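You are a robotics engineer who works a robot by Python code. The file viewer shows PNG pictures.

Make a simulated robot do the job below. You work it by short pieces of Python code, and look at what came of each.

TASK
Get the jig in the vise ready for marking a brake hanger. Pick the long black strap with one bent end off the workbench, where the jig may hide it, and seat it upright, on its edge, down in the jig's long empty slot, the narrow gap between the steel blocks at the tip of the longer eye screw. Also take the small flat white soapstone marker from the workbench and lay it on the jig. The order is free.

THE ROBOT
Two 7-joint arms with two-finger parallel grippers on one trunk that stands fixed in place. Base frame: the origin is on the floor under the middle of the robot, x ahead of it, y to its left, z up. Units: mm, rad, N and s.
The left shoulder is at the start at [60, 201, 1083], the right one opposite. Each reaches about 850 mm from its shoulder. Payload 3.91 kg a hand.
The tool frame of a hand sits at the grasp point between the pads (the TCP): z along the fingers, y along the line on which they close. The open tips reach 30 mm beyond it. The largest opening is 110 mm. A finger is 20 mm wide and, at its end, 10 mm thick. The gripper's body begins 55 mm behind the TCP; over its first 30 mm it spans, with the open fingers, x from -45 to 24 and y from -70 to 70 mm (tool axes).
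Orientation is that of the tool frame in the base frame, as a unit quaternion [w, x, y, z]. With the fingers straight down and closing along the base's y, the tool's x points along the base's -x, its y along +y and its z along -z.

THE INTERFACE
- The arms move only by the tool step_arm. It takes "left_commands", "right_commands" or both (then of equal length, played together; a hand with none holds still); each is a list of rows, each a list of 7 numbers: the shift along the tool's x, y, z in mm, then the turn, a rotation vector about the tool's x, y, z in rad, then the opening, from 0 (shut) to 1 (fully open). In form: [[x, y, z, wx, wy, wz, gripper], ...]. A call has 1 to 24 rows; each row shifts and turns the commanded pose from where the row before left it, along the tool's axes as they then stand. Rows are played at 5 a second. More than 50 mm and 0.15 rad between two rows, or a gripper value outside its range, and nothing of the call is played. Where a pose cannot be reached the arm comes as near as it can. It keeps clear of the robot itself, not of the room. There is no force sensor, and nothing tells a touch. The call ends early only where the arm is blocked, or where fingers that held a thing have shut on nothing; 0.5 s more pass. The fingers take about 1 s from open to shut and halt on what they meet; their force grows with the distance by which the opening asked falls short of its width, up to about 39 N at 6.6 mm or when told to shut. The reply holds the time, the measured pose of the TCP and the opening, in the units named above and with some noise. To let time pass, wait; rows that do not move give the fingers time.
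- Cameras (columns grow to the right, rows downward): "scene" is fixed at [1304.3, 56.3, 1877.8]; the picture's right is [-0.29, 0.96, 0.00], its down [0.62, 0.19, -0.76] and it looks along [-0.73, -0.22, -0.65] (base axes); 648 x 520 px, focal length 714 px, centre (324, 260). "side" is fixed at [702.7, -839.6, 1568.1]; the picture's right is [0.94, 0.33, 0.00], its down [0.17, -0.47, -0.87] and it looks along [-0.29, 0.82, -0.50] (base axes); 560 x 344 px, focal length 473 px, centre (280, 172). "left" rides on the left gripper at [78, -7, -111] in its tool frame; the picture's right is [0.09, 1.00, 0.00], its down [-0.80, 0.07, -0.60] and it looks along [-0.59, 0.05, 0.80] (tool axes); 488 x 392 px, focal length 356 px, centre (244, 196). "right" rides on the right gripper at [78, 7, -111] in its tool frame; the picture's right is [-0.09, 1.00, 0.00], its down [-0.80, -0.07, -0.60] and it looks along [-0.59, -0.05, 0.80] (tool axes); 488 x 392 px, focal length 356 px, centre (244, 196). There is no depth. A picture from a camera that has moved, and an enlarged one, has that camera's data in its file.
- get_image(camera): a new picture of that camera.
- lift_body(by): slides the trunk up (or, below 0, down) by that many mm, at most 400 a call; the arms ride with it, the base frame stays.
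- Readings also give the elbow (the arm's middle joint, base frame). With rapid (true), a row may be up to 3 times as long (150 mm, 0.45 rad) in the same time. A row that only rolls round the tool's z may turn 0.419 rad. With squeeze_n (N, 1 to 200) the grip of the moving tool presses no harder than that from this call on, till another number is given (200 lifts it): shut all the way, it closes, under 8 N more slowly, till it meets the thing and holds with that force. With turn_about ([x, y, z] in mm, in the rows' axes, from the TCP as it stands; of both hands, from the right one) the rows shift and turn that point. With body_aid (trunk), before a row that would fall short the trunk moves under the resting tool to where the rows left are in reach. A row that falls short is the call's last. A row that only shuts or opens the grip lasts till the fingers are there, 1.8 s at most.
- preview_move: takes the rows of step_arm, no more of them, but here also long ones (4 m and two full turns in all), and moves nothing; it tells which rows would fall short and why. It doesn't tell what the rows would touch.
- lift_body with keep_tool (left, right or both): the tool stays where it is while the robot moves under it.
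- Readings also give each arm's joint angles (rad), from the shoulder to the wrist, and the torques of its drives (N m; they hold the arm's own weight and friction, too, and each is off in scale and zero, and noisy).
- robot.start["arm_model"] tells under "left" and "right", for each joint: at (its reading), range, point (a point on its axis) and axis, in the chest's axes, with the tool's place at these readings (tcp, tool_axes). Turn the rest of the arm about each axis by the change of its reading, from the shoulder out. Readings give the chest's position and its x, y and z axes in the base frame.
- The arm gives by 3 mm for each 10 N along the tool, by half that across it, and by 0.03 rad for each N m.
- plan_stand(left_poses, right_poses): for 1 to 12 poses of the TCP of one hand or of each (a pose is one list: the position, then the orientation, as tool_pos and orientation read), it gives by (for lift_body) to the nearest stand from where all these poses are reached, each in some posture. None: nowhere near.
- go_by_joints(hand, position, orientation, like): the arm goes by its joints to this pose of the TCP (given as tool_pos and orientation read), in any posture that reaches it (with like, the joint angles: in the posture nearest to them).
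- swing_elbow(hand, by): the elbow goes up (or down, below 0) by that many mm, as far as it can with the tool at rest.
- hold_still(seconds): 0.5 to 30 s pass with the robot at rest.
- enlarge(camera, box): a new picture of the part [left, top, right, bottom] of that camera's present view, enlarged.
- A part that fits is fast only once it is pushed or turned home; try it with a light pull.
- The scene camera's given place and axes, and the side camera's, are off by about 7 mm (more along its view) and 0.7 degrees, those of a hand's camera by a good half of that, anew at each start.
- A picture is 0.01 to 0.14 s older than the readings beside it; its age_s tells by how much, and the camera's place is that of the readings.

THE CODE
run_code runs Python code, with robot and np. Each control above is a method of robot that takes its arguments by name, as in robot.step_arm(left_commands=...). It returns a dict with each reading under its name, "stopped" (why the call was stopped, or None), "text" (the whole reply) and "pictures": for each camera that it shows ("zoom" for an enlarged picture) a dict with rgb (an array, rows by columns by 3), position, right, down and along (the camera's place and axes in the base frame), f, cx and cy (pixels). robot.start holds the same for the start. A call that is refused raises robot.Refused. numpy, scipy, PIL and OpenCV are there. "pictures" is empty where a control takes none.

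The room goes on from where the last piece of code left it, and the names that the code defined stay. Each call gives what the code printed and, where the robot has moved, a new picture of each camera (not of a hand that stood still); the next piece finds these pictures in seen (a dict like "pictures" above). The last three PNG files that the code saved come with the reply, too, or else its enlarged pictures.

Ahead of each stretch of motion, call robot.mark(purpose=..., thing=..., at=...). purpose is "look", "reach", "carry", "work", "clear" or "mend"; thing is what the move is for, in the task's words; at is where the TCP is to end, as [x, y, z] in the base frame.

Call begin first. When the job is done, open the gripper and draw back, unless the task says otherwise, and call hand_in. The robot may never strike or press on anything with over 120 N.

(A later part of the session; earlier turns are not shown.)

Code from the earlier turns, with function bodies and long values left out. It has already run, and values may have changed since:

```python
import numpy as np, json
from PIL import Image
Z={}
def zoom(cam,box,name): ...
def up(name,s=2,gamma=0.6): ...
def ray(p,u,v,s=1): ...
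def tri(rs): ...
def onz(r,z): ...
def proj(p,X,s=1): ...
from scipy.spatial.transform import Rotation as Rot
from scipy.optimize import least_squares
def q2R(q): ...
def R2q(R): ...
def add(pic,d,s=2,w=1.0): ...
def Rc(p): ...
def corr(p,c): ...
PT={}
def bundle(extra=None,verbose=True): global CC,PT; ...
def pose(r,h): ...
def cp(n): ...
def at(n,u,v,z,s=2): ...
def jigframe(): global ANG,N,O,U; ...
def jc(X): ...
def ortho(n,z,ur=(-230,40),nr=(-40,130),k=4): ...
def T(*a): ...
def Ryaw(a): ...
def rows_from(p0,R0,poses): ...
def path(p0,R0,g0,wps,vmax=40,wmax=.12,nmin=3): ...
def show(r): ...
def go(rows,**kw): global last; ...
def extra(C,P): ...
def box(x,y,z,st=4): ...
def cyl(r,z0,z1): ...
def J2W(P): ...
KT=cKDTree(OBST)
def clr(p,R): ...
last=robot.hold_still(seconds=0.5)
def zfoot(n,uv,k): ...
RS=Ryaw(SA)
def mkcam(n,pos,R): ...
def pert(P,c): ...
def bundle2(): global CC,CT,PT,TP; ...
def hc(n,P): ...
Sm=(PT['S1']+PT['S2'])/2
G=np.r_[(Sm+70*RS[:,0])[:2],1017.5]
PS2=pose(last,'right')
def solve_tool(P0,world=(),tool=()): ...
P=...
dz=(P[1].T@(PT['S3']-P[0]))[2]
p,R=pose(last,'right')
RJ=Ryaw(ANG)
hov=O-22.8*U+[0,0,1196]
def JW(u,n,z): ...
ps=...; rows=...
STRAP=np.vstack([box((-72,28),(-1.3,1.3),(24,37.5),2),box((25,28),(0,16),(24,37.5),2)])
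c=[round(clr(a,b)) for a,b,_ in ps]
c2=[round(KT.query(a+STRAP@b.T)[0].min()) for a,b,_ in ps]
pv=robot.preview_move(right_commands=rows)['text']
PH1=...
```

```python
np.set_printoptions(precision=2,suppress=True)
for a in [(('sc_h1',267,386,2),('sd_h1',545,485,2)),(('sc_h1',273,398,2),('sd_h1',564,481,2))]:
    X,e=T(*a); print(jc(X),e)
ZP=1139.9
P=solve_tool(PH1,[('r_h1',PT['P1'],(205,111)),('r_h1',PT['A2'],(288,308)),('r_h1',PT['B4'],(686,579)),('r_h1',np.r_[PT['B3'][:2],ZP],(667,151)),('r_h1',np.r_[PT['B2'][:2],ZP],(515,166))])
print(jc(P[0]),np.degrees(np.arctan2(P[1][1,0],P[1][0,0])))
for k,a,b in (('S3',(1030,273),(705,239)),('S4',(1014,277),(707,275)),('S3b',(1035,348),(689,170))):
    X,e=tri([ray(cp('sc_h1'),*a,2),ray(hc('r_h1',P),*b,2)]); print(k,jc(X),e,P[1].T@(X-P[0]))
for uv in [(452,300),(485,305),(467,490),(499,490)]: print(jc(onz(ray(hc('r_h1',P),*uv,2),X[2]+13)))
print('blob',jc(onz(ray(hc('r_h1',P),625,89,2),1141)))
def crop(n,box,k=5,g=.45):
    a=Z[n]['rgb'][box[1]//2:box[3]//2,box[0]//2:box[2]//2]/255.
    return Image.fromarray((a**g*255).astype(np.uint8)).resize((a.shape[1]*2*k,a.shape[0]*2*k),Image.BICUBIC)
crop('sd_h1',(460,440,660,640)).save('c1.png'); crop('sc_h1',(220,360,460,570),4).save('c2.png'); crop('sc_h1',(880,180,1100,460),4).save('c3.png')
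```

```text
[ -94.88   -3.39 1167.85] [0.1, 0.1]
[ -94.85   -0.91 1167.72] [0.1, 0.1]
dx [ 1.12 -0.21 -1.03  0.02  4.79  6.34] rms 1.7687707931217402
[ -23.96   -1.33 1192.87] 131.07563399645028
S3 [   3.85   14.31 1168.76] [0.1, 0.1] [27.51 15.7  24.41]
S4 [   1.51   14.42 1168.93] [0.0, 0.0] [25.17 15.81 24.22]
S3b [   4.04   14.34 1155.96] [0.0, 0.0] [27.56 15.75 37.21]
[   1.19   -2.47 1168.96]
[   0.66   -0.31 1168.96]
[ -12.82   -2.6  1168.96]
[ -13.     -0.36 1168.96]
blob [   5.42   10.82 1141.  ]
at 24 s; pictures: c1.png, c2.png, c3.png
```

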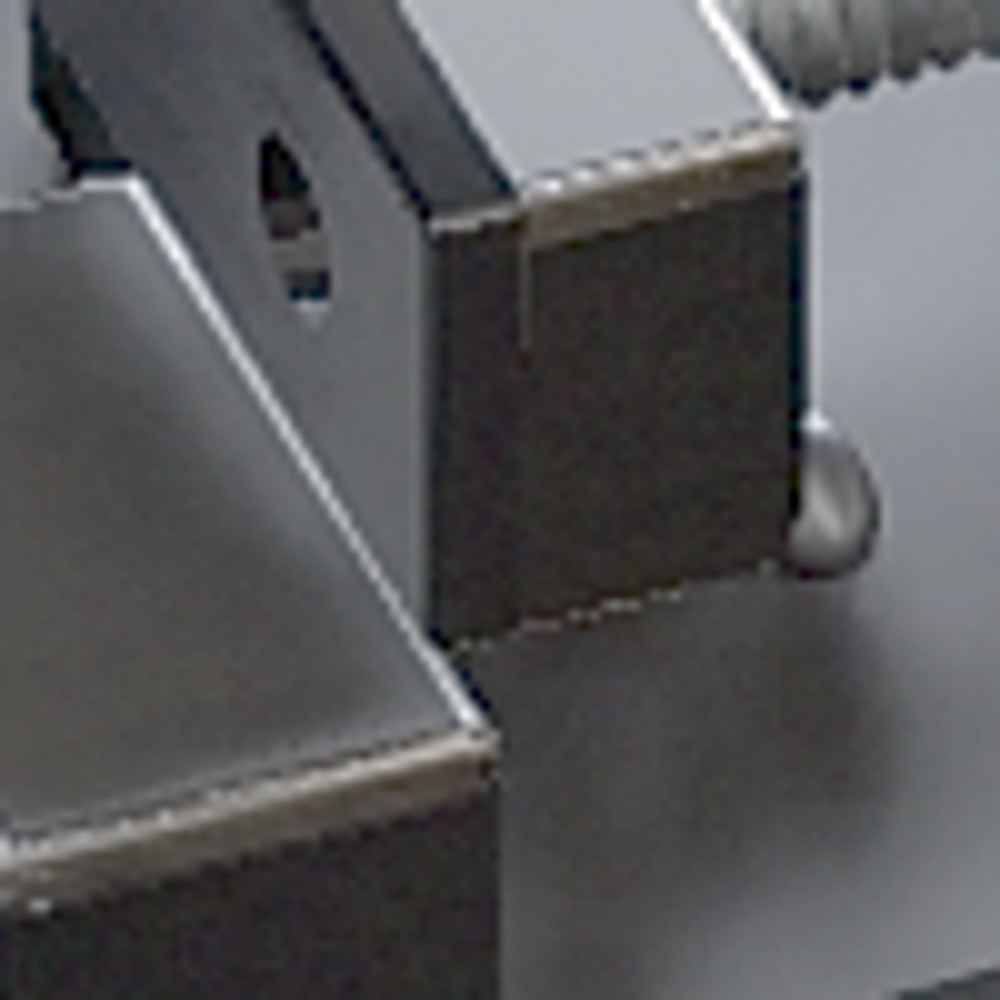

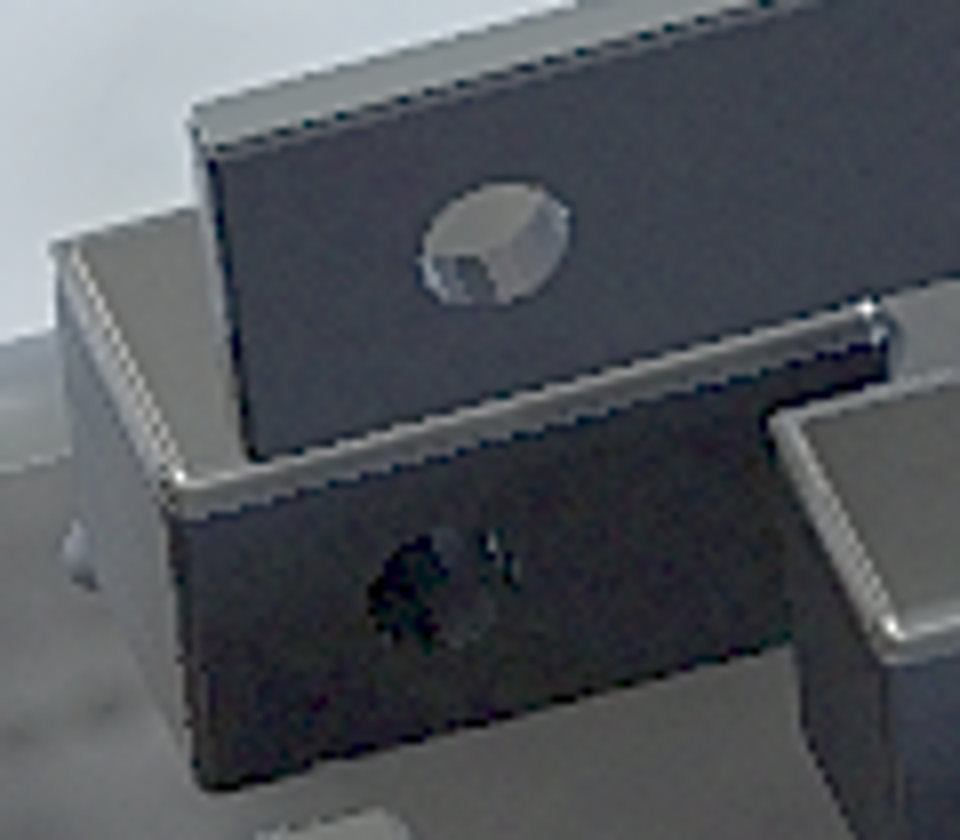

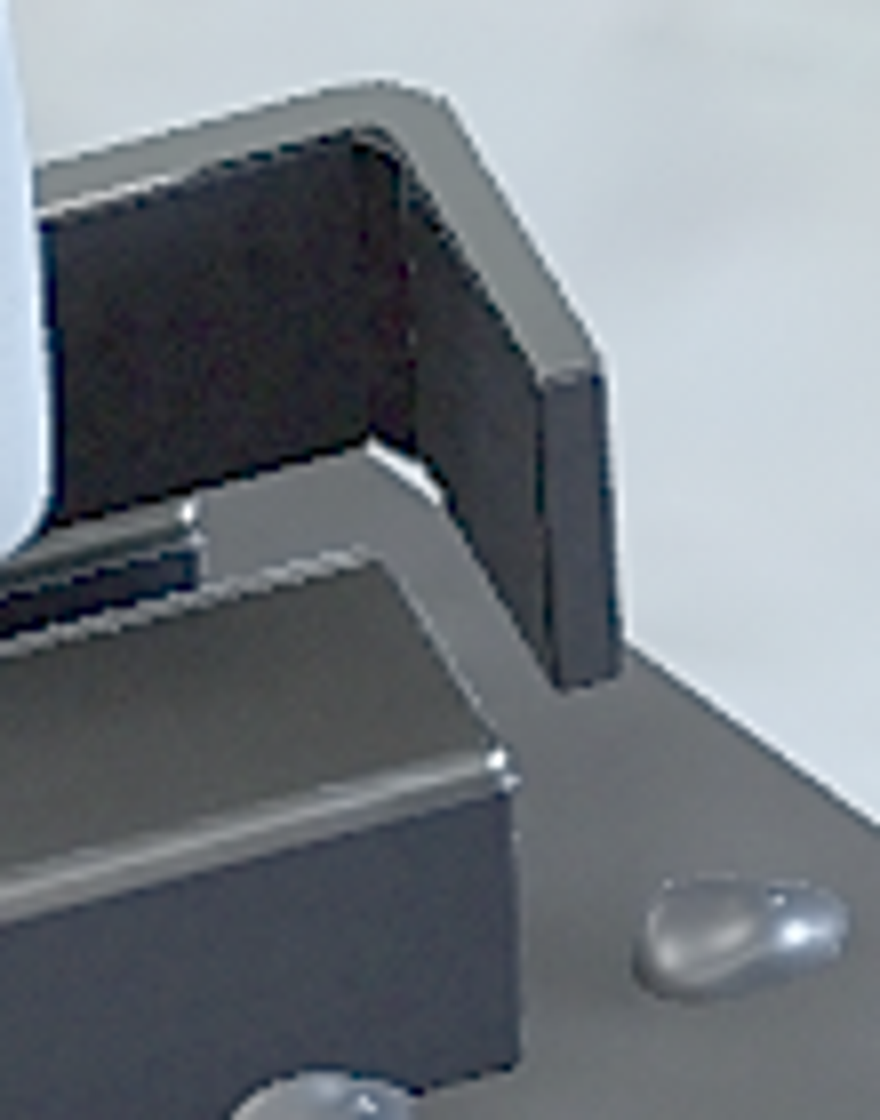

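```python
def nudge(du,dn,dz,dyaw=0,dpitch=0,n=1,g=0,settle=0):
    p,R=pose(last,'right'); piv=p+R@[0,0,35]
    dR=Rot.from_rotvec(np.radians(dyaw)*np.array([0,0,1.])+np.radians(dpitch)*np.cross([0,0,1.],U)).as_matrix()  # +pitch: head down, tail up
    p2=piv+dR@(p-piv)+du*U+dn*N+[0,0,dz]
    r=np.array(rows_from(p,R,[(p2,dR@R,g)])[0]); r[:6]/=n
    return [r.tolist()]*n+[[0,0,0,0,0,0,g]]*settle
def look(t):
    zoom('right',[170,60,330,188],'r_'+t); up('r_'+t)
    zoom('scene',[190,215,298,301],'sc_'+t); up('sc_'+t,gamma=.5)
    zoom('side',[235,195,335,257],'sd_'+t); up('sd_'+t,gamma=.5)
def zoom(cam,box,name):
    Z[name]=robot.enlarge(camera=cam,box=box)['pictures']['zoom']; return Z[name]
robot.mark(purpose='carry',thing='long black strap with one bent end',at=JW(-23,0,1184).tolist())
go(nudge(0.1,1.65,0,.4,.4,n=2)); PH2=pose(last,'right'); look('h2')
```

```text
stopped None t 24.7 pos [ 496.3 -301.5 1193.3] jig [ -22.14   -0.05 1193.3 ] yaw 131.23 tilt [0.0, 0.0] w 1.4 elbow [185.6, -338.6, 1361.5] q [0.23, 0.396, 0.414, 1.143, -0.506, 1.679, 0.967] tq [-4.43, -11.99, 3.23, -5.17, 0.09, -0.04, 0.04] chest [2.7, -1.2, 1082.9]
at 25 s; pictures: scene, side, r_h2.png, sc_h2.png, sd_h2.png
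```

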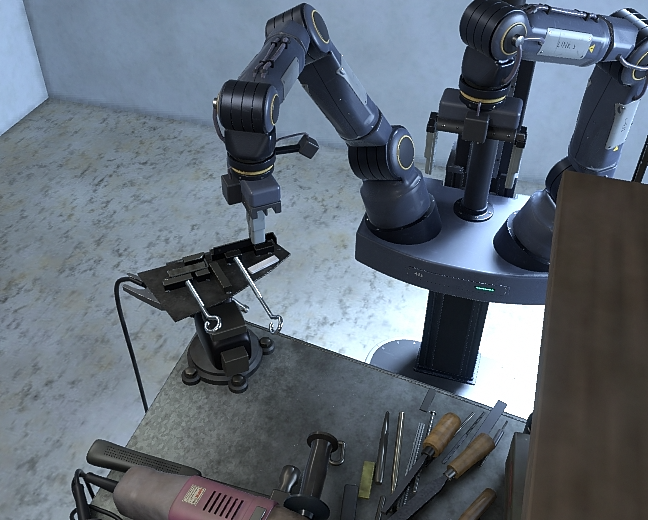

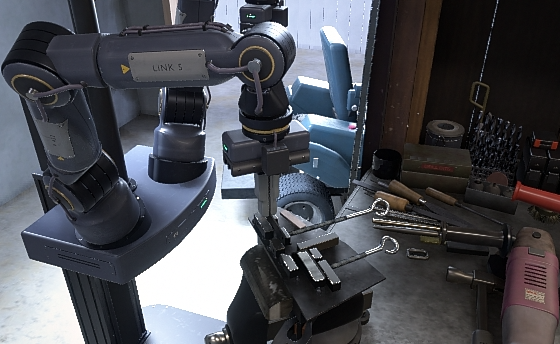

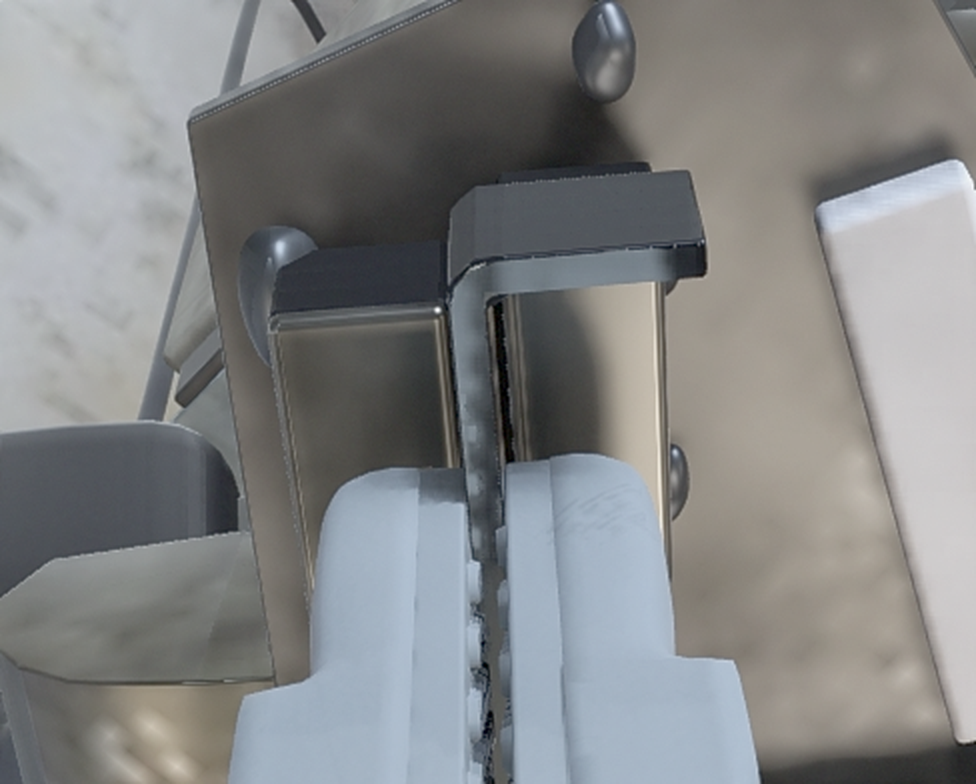

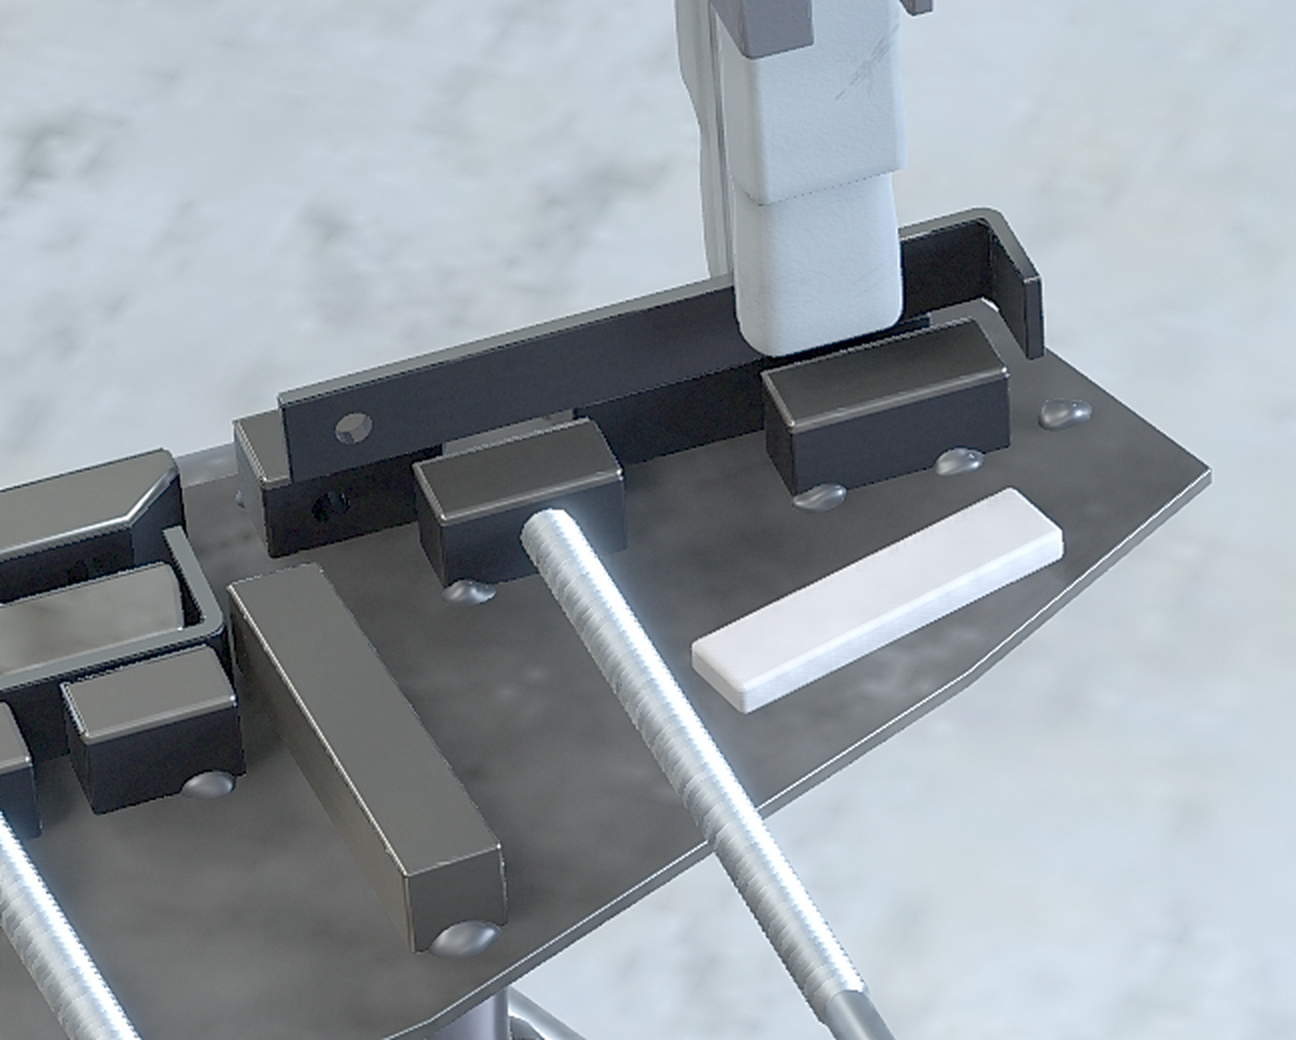

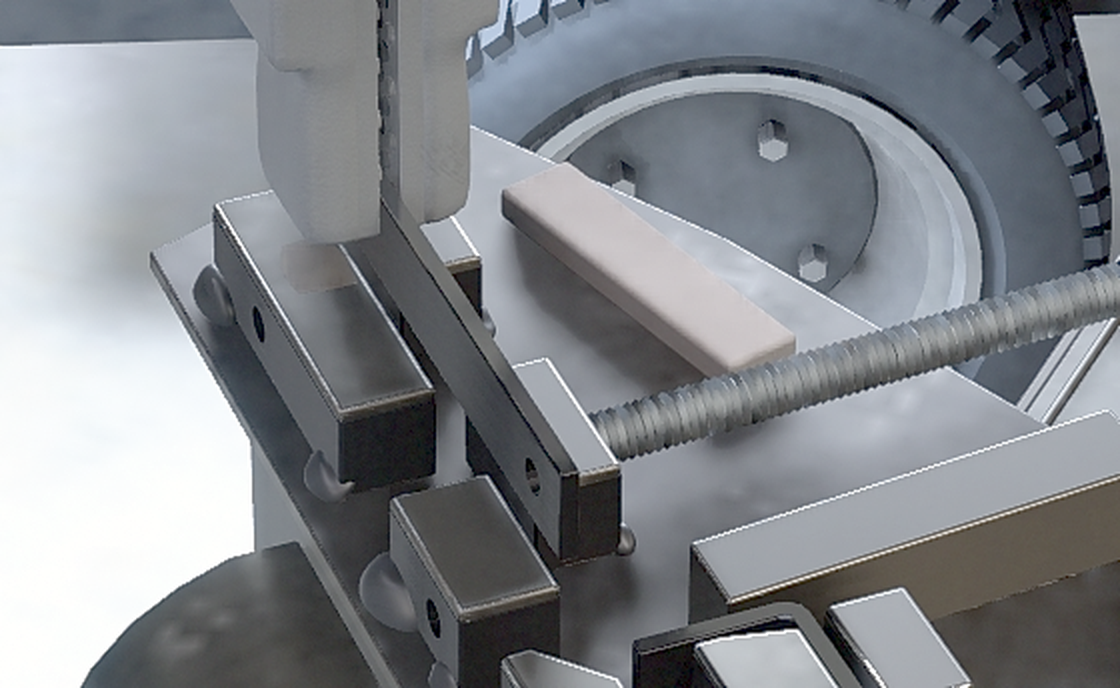

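```python
tl=[jc(T(*a)[0]) for a in [(('sc_h2',277,395,2),('sd_h2',560,476,2)),(('sc_h2',283,406,2),('sd_h2',579,472,2))]]; print(tl)
P=solve_tool(PH2,[('r_h2',PT['P1'],(189,120)),('r_h2',PT['A2'],(270,317)),('r_h2',PT['A3'],(445,304)),('r_h2',np.r_[PT['B3'][:2],ZP],(649,163)),('r_h2',np.r_[PT['B2'][:2],ZP],(498,176))])
for k,a,b in (('S3',(1040,277),(705,239)),('S4',(1024,281),(707,275)),('S3b',(1044,355),(689,170))):
    X,e=tri([ray(cp('sc_h2'),*a,2),ray(hc('r_h2',P),*b,2)]); print(k,jc(X),e,P[1].T@(X-P[0]))
nt=np.mean(tl,0)[1]; nh=jc(X)[1]-15.75; print(nt,nh)
if abs(nt)<.55 and abs(nh)<.55:
    go(nudge(-.3,-(nt+nh)/2,-6,n=4)); PH3=pose(last,'right'); look('h3')
```

```text
[array([ -94.19,   -1.1 , 1167.96]), array([ -94.17,    1.35, 1167.91])]
dx [ 0.58 -0.24  0.42  1.35  3.53  2.84] rms 1.7681946233224581
S3 [   4.75   15.72 1168.84] [0.1, 0.1] [27.26 15.73 24.95]
S4 [   2.41   15.84 1169.02] [0.0, 0.0] [24.91 15.84 24.76]
S3b [   4.75   15.79 1155.63] [0.0, 0.0] [27.22 15.82 38.15]
0.12430496411266112 0.03781834731072209
stopped None t 25.7 pos [ 498.  -300.9 1191.6] jig [ -22.8     1.63 1191.6 ] yaw 131.07 tilt [0.22, -0.35] w 1.4 elbow [185.6, -338.6, 1361.5] q [0.229, 0.396, 0.412, 1.15, -0.51, 1.667, 0.972] tq [-1.98, -7.84, 1.36, -2.35, -0.05, -0.21, -0.1] chest [0.1, 0.5, 1082.7]
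at 26 s; pictures: scene, side, r_h3.png, sc_h3.png, sd_h3.png
```

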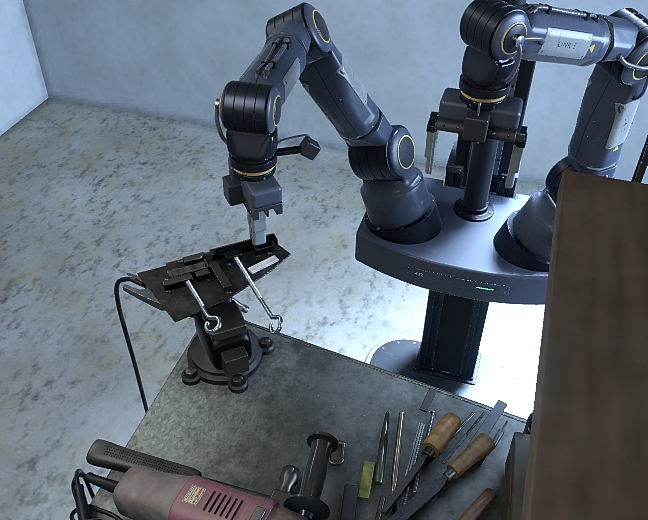

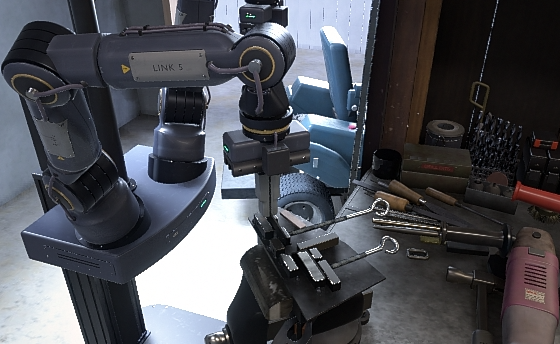

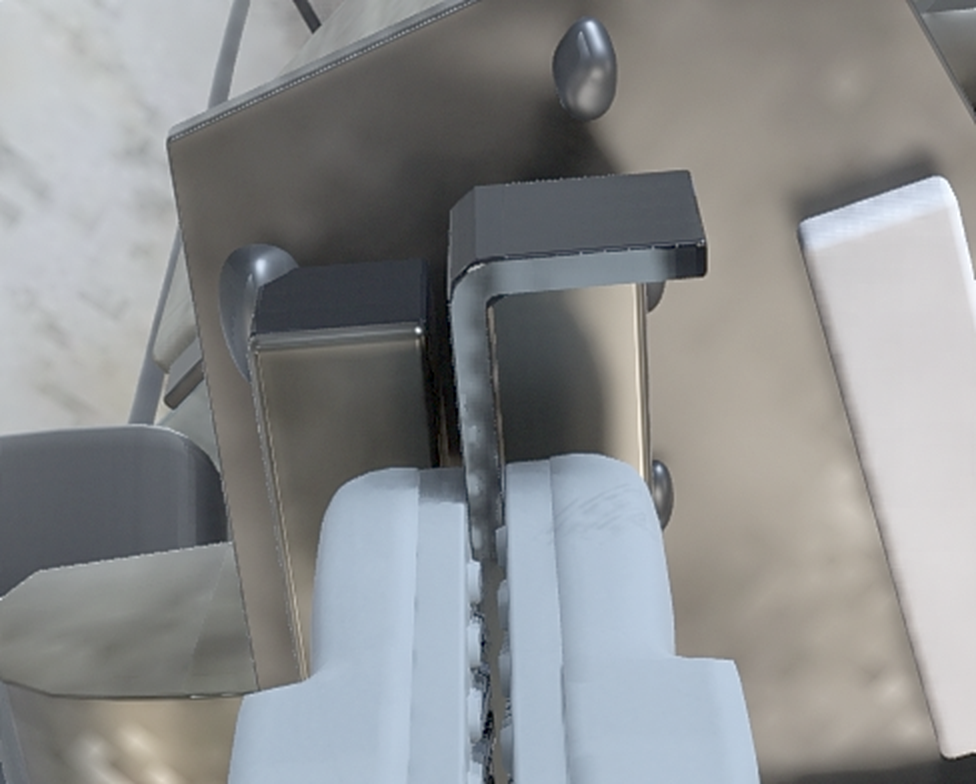

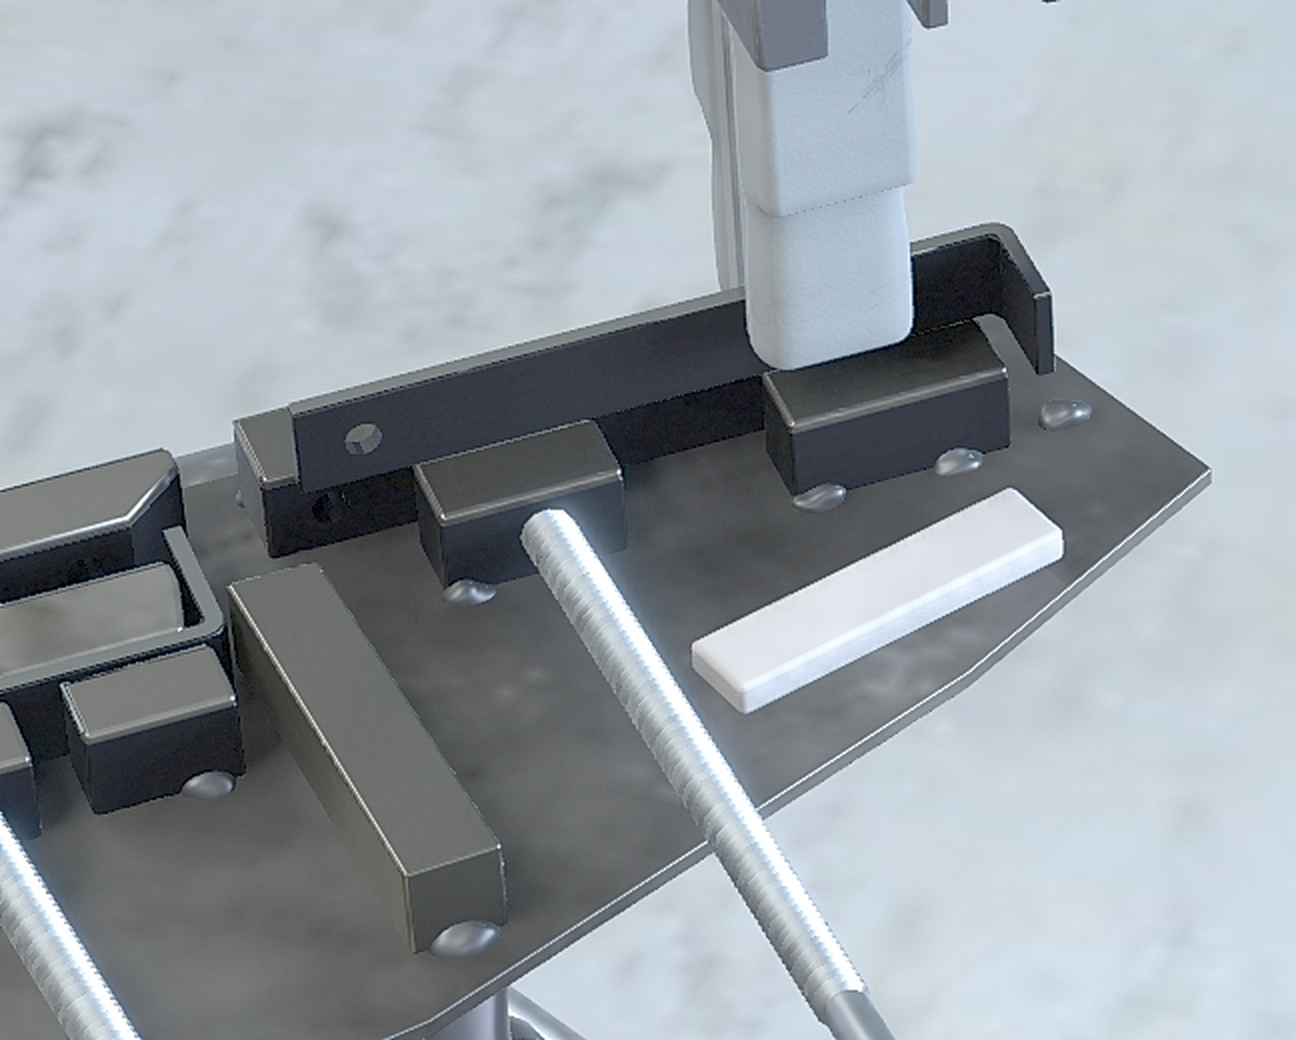

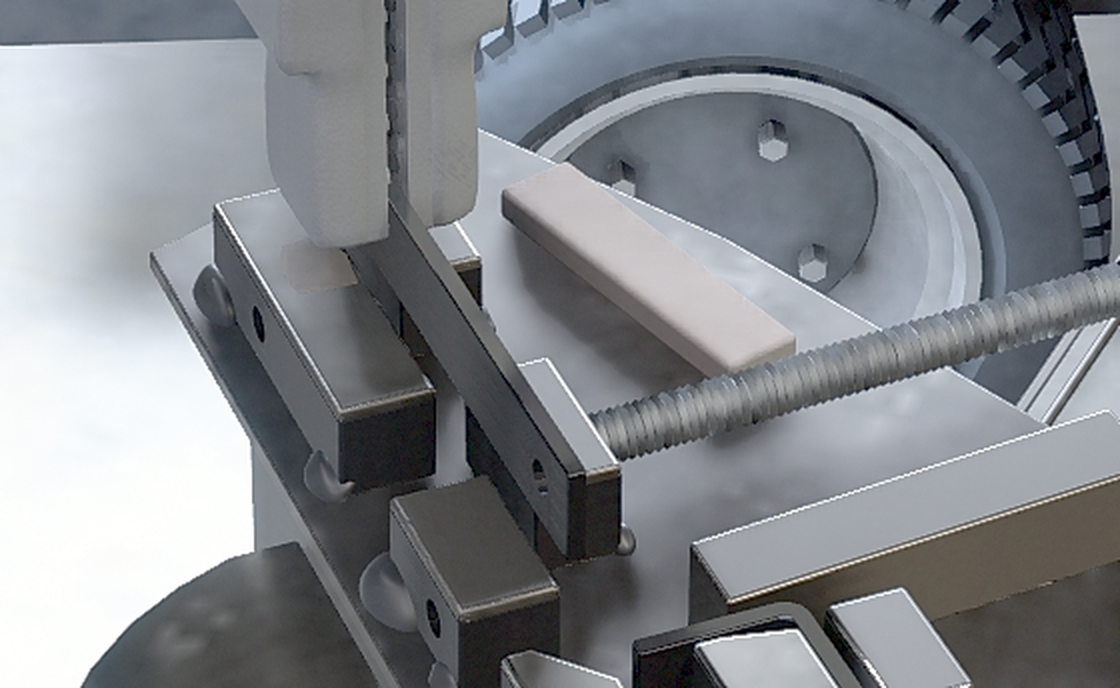

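```python
tl=[jc(T(*a)[0]) for a in [(('sc_h3',289,404,2),('sd_h3',567,476,2)),(('sc_h3',294,415,2),('sd_h3',585,472,2))]]; print(tl)
P=solve_tool(PH3,[('r_h3',PT['P1'],(167,139)),('r_h3',PT['A2'],(249,339)),('r_h3',PT['A3'],(425,324))])
for k,a,b in (('S3',(1051,292),(705,239)),('S4',(1035,296),(707,275)),('S3b',(1055,371),(689,170))):
    X,e=tri([ray(cp('sc_h3'),*a,2),ray(hc('r_h3',P),*b,2)]); print(k,jc(X),e,P[1].T@(X-P[0]))
print(last['text'])
```

```text
[array([ -93.13,    0.17, 1166.94]), array([ -93.18,    2.51, 1166.9 ])]
dx [-0.64  0.79  0.53  2.43  1.78 -1.28] rms 1.859317066600075
S3 [   5.55   17.37 1167.31] [0.0, 0.0] [27.43 15.74 24.68]
S4 [   3.2    17.48 1167.49] [0.0, 0.0] [25.08 15.85 24.51]
S3b [   5.46   17.49 1154.01] [0.1, 0.1] [27.4  15.87 37.99]
time: 25.7
left_tool_pos: [377.8, 0.8, 1296.9]
left_orientation: [-0.002, 0.0, 1.0, 0.001]
left_width: 110.0
left_joint angles: [-0.915, 0.454, -0.178, 1.052, -0.185, 1.878, 0.71]
left_joint torques: [-3.06, -8.74, 0.36, -6.87, -0.04, -0.08, -0.09]
left_elbow: [149.3, 192.6, 1408.4]
right_tool_pos: [498.0, -300.9, 1191.6]
right_orientation: [0.003, 0.414, 0.91, -0.002]
right_width: 1.4
right_joint angles: [0.229, 0.396, 0.412, 1.15, -0.51, 1.667, 0.972]
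right_joint torques: [-1.98, -7.84, 1.36, -2.35, -0.05, -0.21, -0.1]
right_elbow: [185.6, -338.6, 1361.5]
right joints allow a turn about the tool's z of: [2.094, -4.189]
trunk travel left (down, up): [-527.0, 63.0]
chest position: [0.1, 0.5, 1082.7]
chest axes: [[1.0, -0.0001, -0.001], [0.0001, 1.0, 0.0004], [0.001, -0.0004, 1.0]]
at 26 s; pictures: none, as the robot has not moved
```

```python
robot.mark(purpose='mend',thing='long black strap with one bent end',at=JW(-23,0,1190).tolist())
go(nudge(-1.0,-1.8,2.3,n=3)); PH4=pose(last,'right'); look('h4')
```

```text
stopped None t 26.6 pos [ 497.8 -302.9 1191. ] jig [ -24.18    0.17 1191.  ] yaw 131.23 tilt [0.41, 0.07] w 1.4 elbow [187.3, -338.2, 1367.2] q [0.232, 0.393, 0.41, 1.15, -0.504, 1.663, 0.965] tq [-2.65, -10.71, 1.88, -4.09, -0.28, 0.0, -0.01] chest [0.9, -0.5, 1082.5]
at 27 s; pictures: scene, side, r_h4.png, sc_h4.png, sd_h4.png
```

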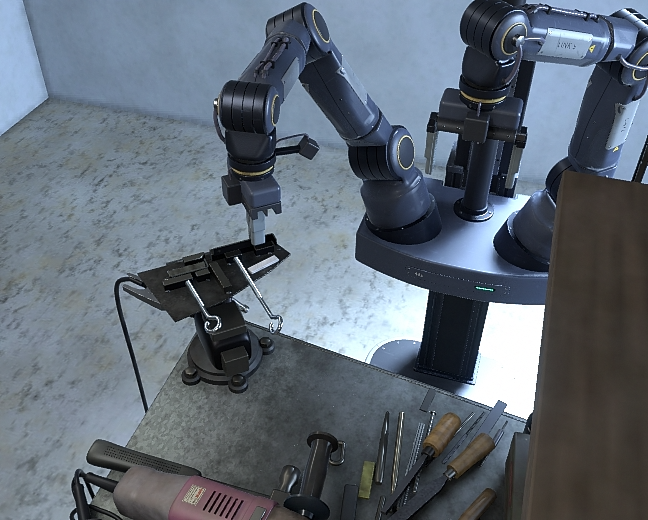

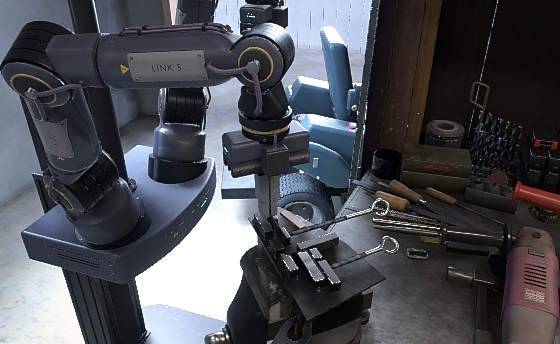

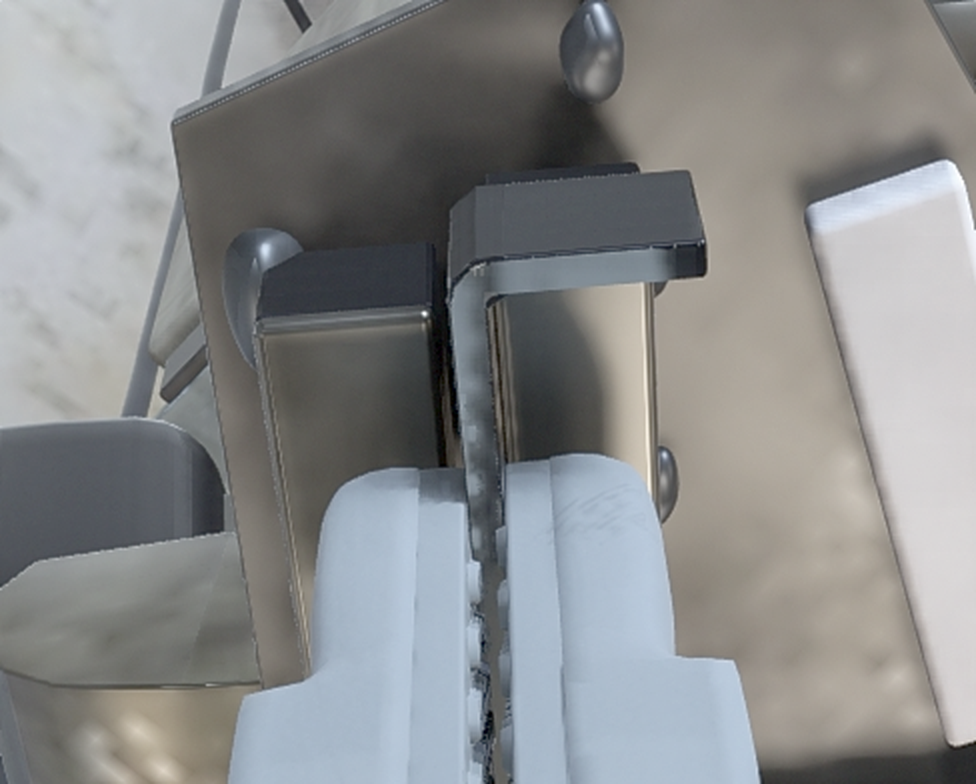

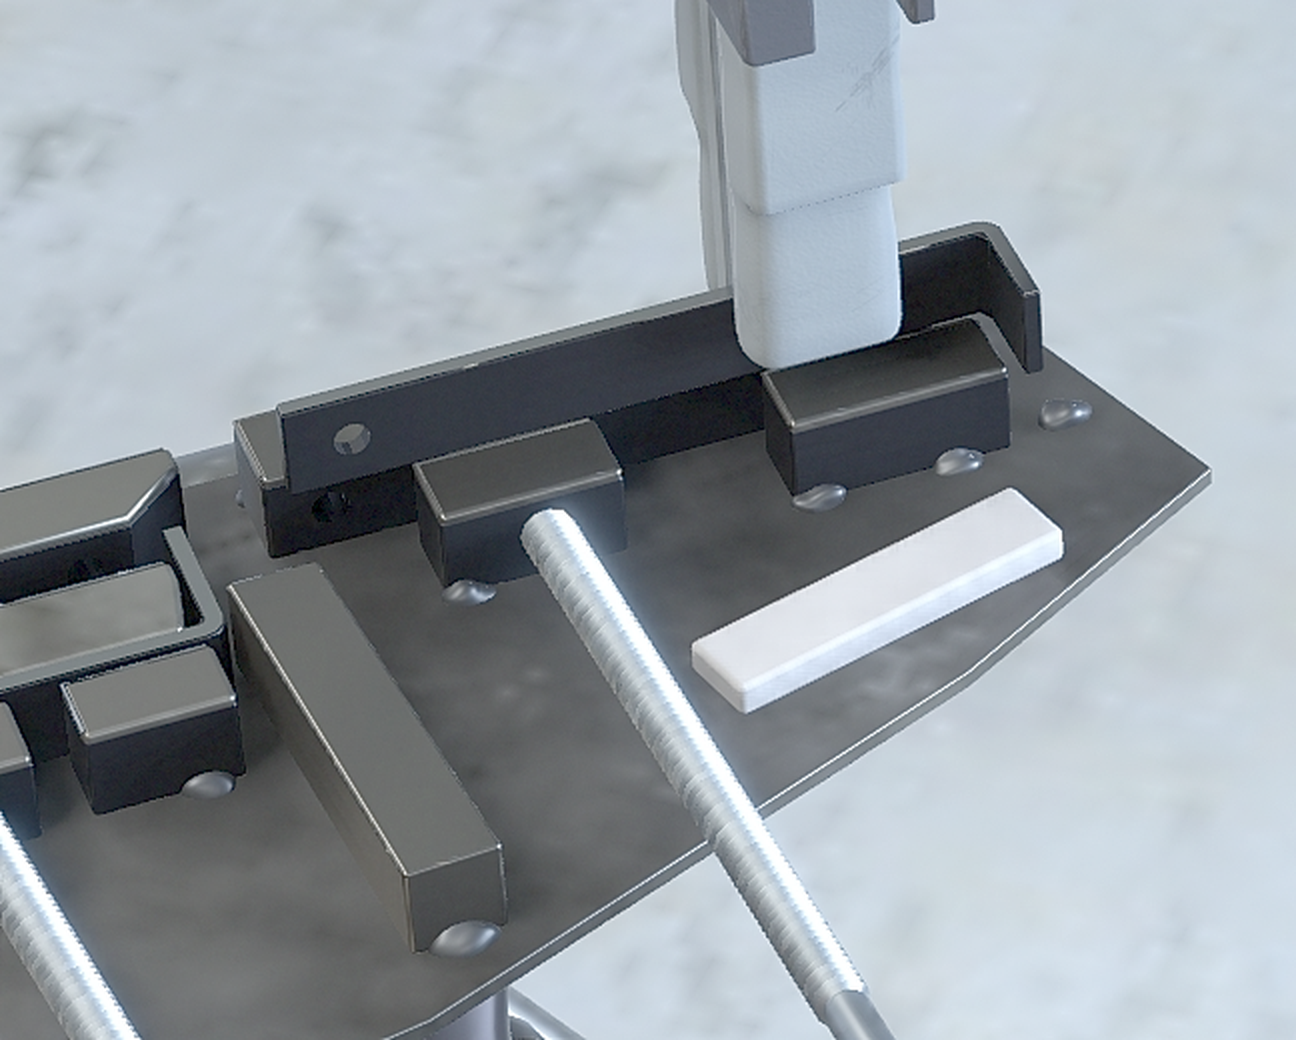

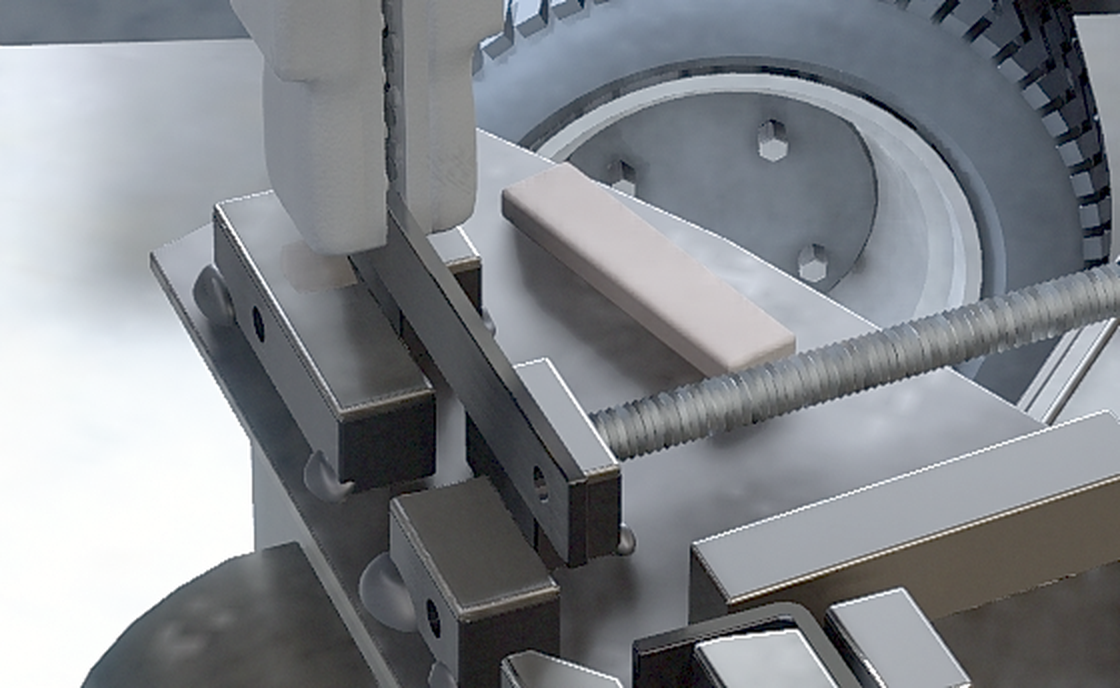

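```python
def meas(t,P0,s1,s2,d1,d2,p1,a2,a3,s3,s4,s3b=None):
    print([jc(T(*a)[0]) for a in [(('sc_'+t,*s1,2),('sd_'+t,*d1,2)),(('sc_'+t,*s2,2),('sd_'+t,*d2,2))]])
    P=solve_tool(P0,[('r_'+t,PT['P1'],p1),('r_'+t,PT['A2'],a2),('r_'+t,PT['A3'],a3)])
    for k,a,b in (('S3',s3,(705,239)),('S4',s4,(707,275)),('S3b',s3b,(689,170))):
        if a: X,e=tri([ray(cp('sc_'+t),*a,2),ray(hc('r_'+t,P),*b,2)]); print(k,jc(X),e,P[1].T@(X-P[0]))
    return P
P=meas('h4',PH4,(276,404),(282,416),(568,482),(586,478),(172,124),(255,322),(431,308),(1039,290),(1023,294),(1043,369))
# slot width from the feet of the blocks, seen in the earlier close view
for n,uv in (('r_p2',(421,426)),('r_p2',(502,354)),('r_p3',(455,225)),('r_p3',(378,441))): print(n,jc(onz(ray(hc(n,TP['p']),*uv,2),ZP)))
for uv in ((433,244),(486,178),(637,164)): print(jc(onz(ray(hc('r_h4',P),*uv,2),ZP)))
```

```text
[array([ -94.67,   -0.27, 1167.19]), array([ -94.6 ,    2.13, 1167.03])]
dx [-0.19  1.21  1.12  2.93  2.4  -1.41] rms 2.141185611116485
S3 [   4.24   16.6  1167.46] [0.1, 0.1] [27.33 15.71 24.76]
S4 [   1.89   16.71 1167.64] [0.0, 0.0] [24.98 15.82 24.58]
S3b [   4.17   16.79 1154.18] [0.0, 0.0] [27.27 15.81 38.04]
r_p2 [  -4.75   -2.2  1139.9 ]
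r_p2 [   0.07    2.17 1139.9 ]
r_p3 [ -53.68    2.28 1139.9 ]
r_p3 [ -72.99   -2.31 1139.9 ]
[  -5.2    -2.19 1139.9 ]
[  -0.29    2.35 1139.9 ]
[  -0.17   14.01 1139.9 ]
at 27 s; pictures: none, as the robot has not moved
```

```python
robot.mark(purpose='carry',thing='long black strap with one bent end',at=JW(-23.5,0,1185).tolist())
go(nudge(0.1,-1.1,0,n=2)+nudge(0,-.4,-1.5,n=2)); PH5=pose(last,'right'); look('h5')
```

```text
stopped None t 27.8 pos [ 497.1 -303.3 1188.9] jig [ -24.02   -0.62 1188.9 ] yaw 131.07 tilt [0.46, -0.09] w 1.5 elbow [184.1, -337.5, 1367.0] q [0.239, 0.387, 0.41, 1.162, -0.501, 1.655, 0.963] tq [-2.61, -11.86, 2.11, -4.74, -0.31, 0.49, -0.07] chest [1.3, -0.5, 1082.6]
at 28 s; pictures: scene, side, r_h5.png, sc_h5.png, sd_h5.png
```

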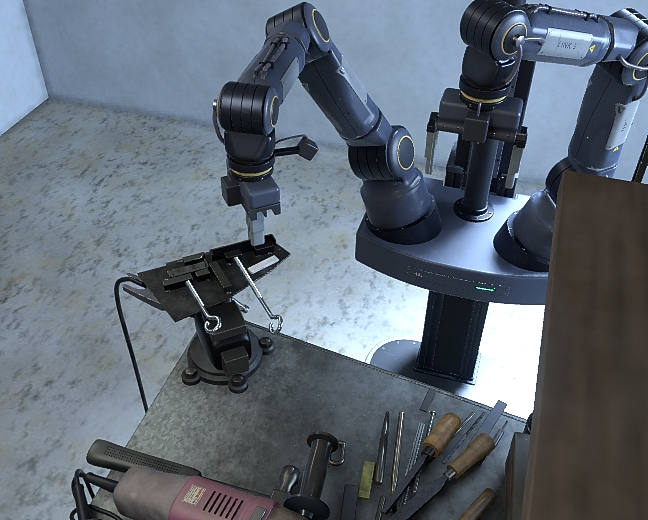

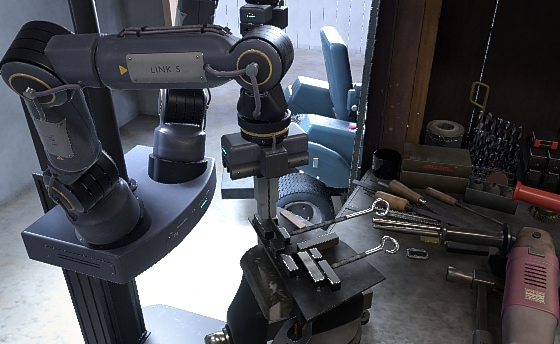

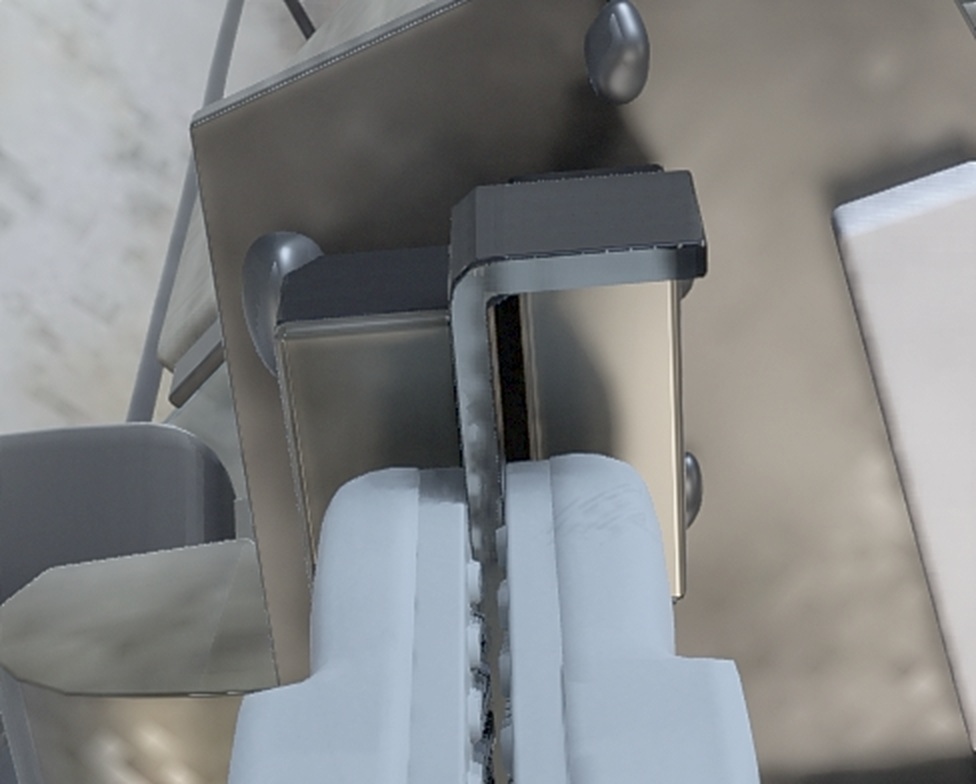

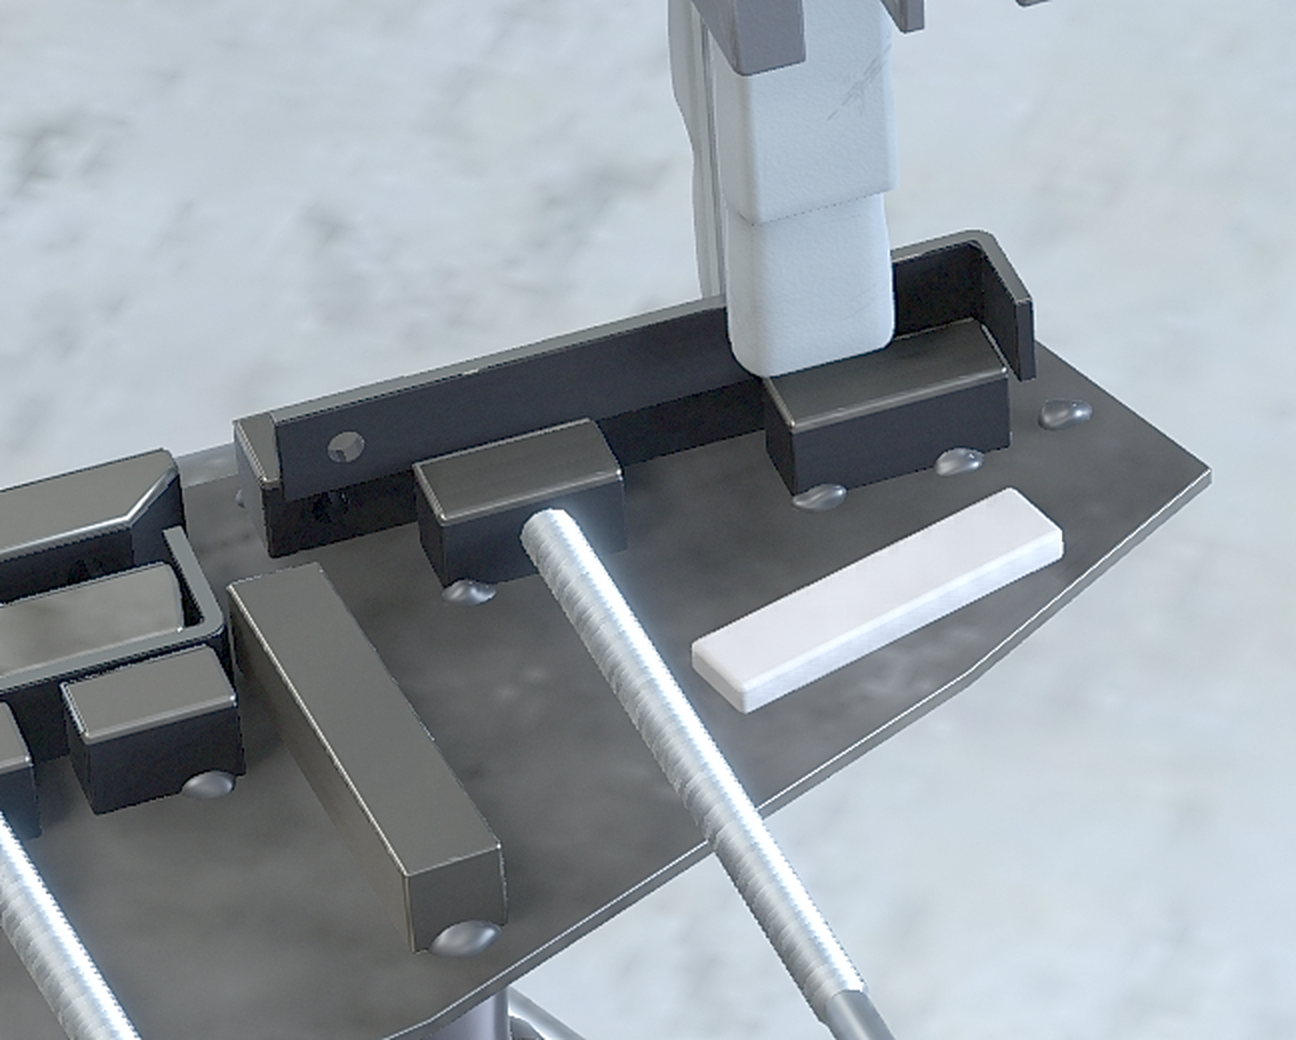

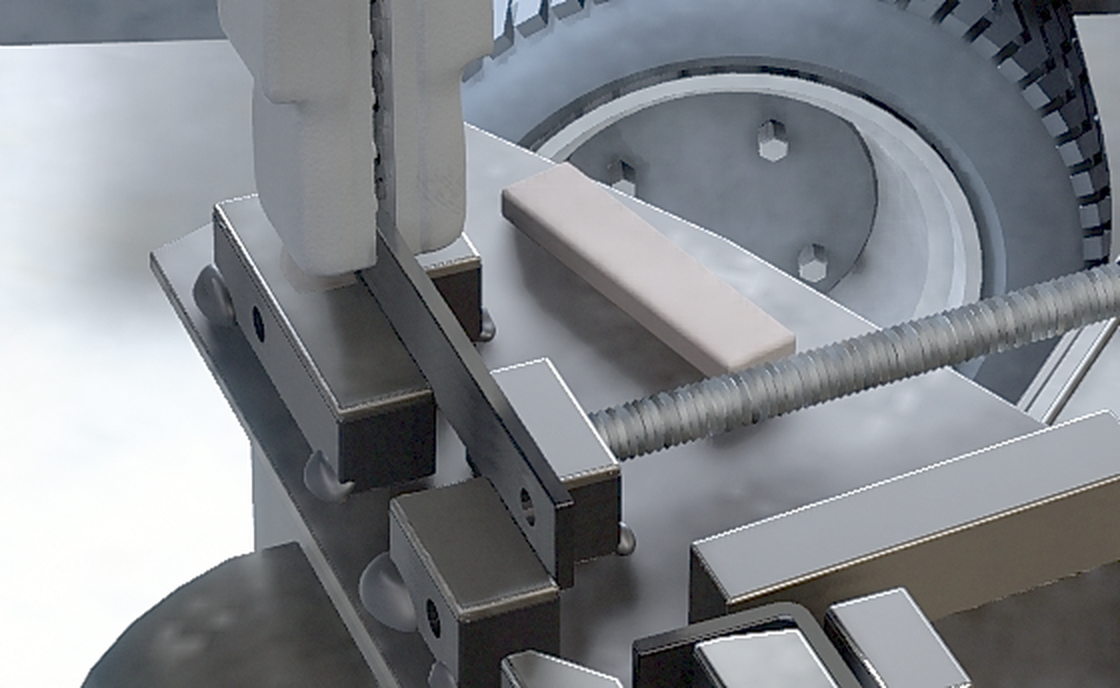

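```python
P=meas('h5',PH5,(270,411),(276,423),(555,504),(573,500),(190,126),(274,327),(452,312),(1031,298),(1015,302),(1036,377))
go(nudge(0.2,1.0,-3.6,n=3)); PH6=pose(last,'right'); look('h6')
```

```text
[array([ -95.14,   -2.16, 1164.71]), array([ -95.07,    0.24, 1164.54])]
dx [-0.53  0.43  1.43  2.34  2.85 -1.02] rms 2.089446933291946
S3 [   3.67   15.07 1165.11] [0.2, 0.2] [27.09 15.72 25.22]
S4 [   1.32   15.18 1165.29] [0.1, 0.1] [24.74 15.83 25.04]
S3b [   3.66   15.27 1151.82] [0.0, 0.0] [27.11 15.86 38.51]
stopped None t 28.9 pos [ 496.3 -304.4 1185.3] jig [ -24.33   -1.95 1185.3 ] yaw 131.07 tilt [0.26, 0.01] w 1.5 elbow [182.3, -335.9, 1366.0] q [0.241, 0.389, 0.407, 1.171, -0.503, 1.646, 0.967] tq [-4.32, -12.0, 2.77, -5.0, -0.14, 0.18, 0.05] chest [1.2, -0.8, 1082.6]
at 29 s; pictures: scene, right, side, r_h6.png, sc_h6.png, sd_h6.png
```

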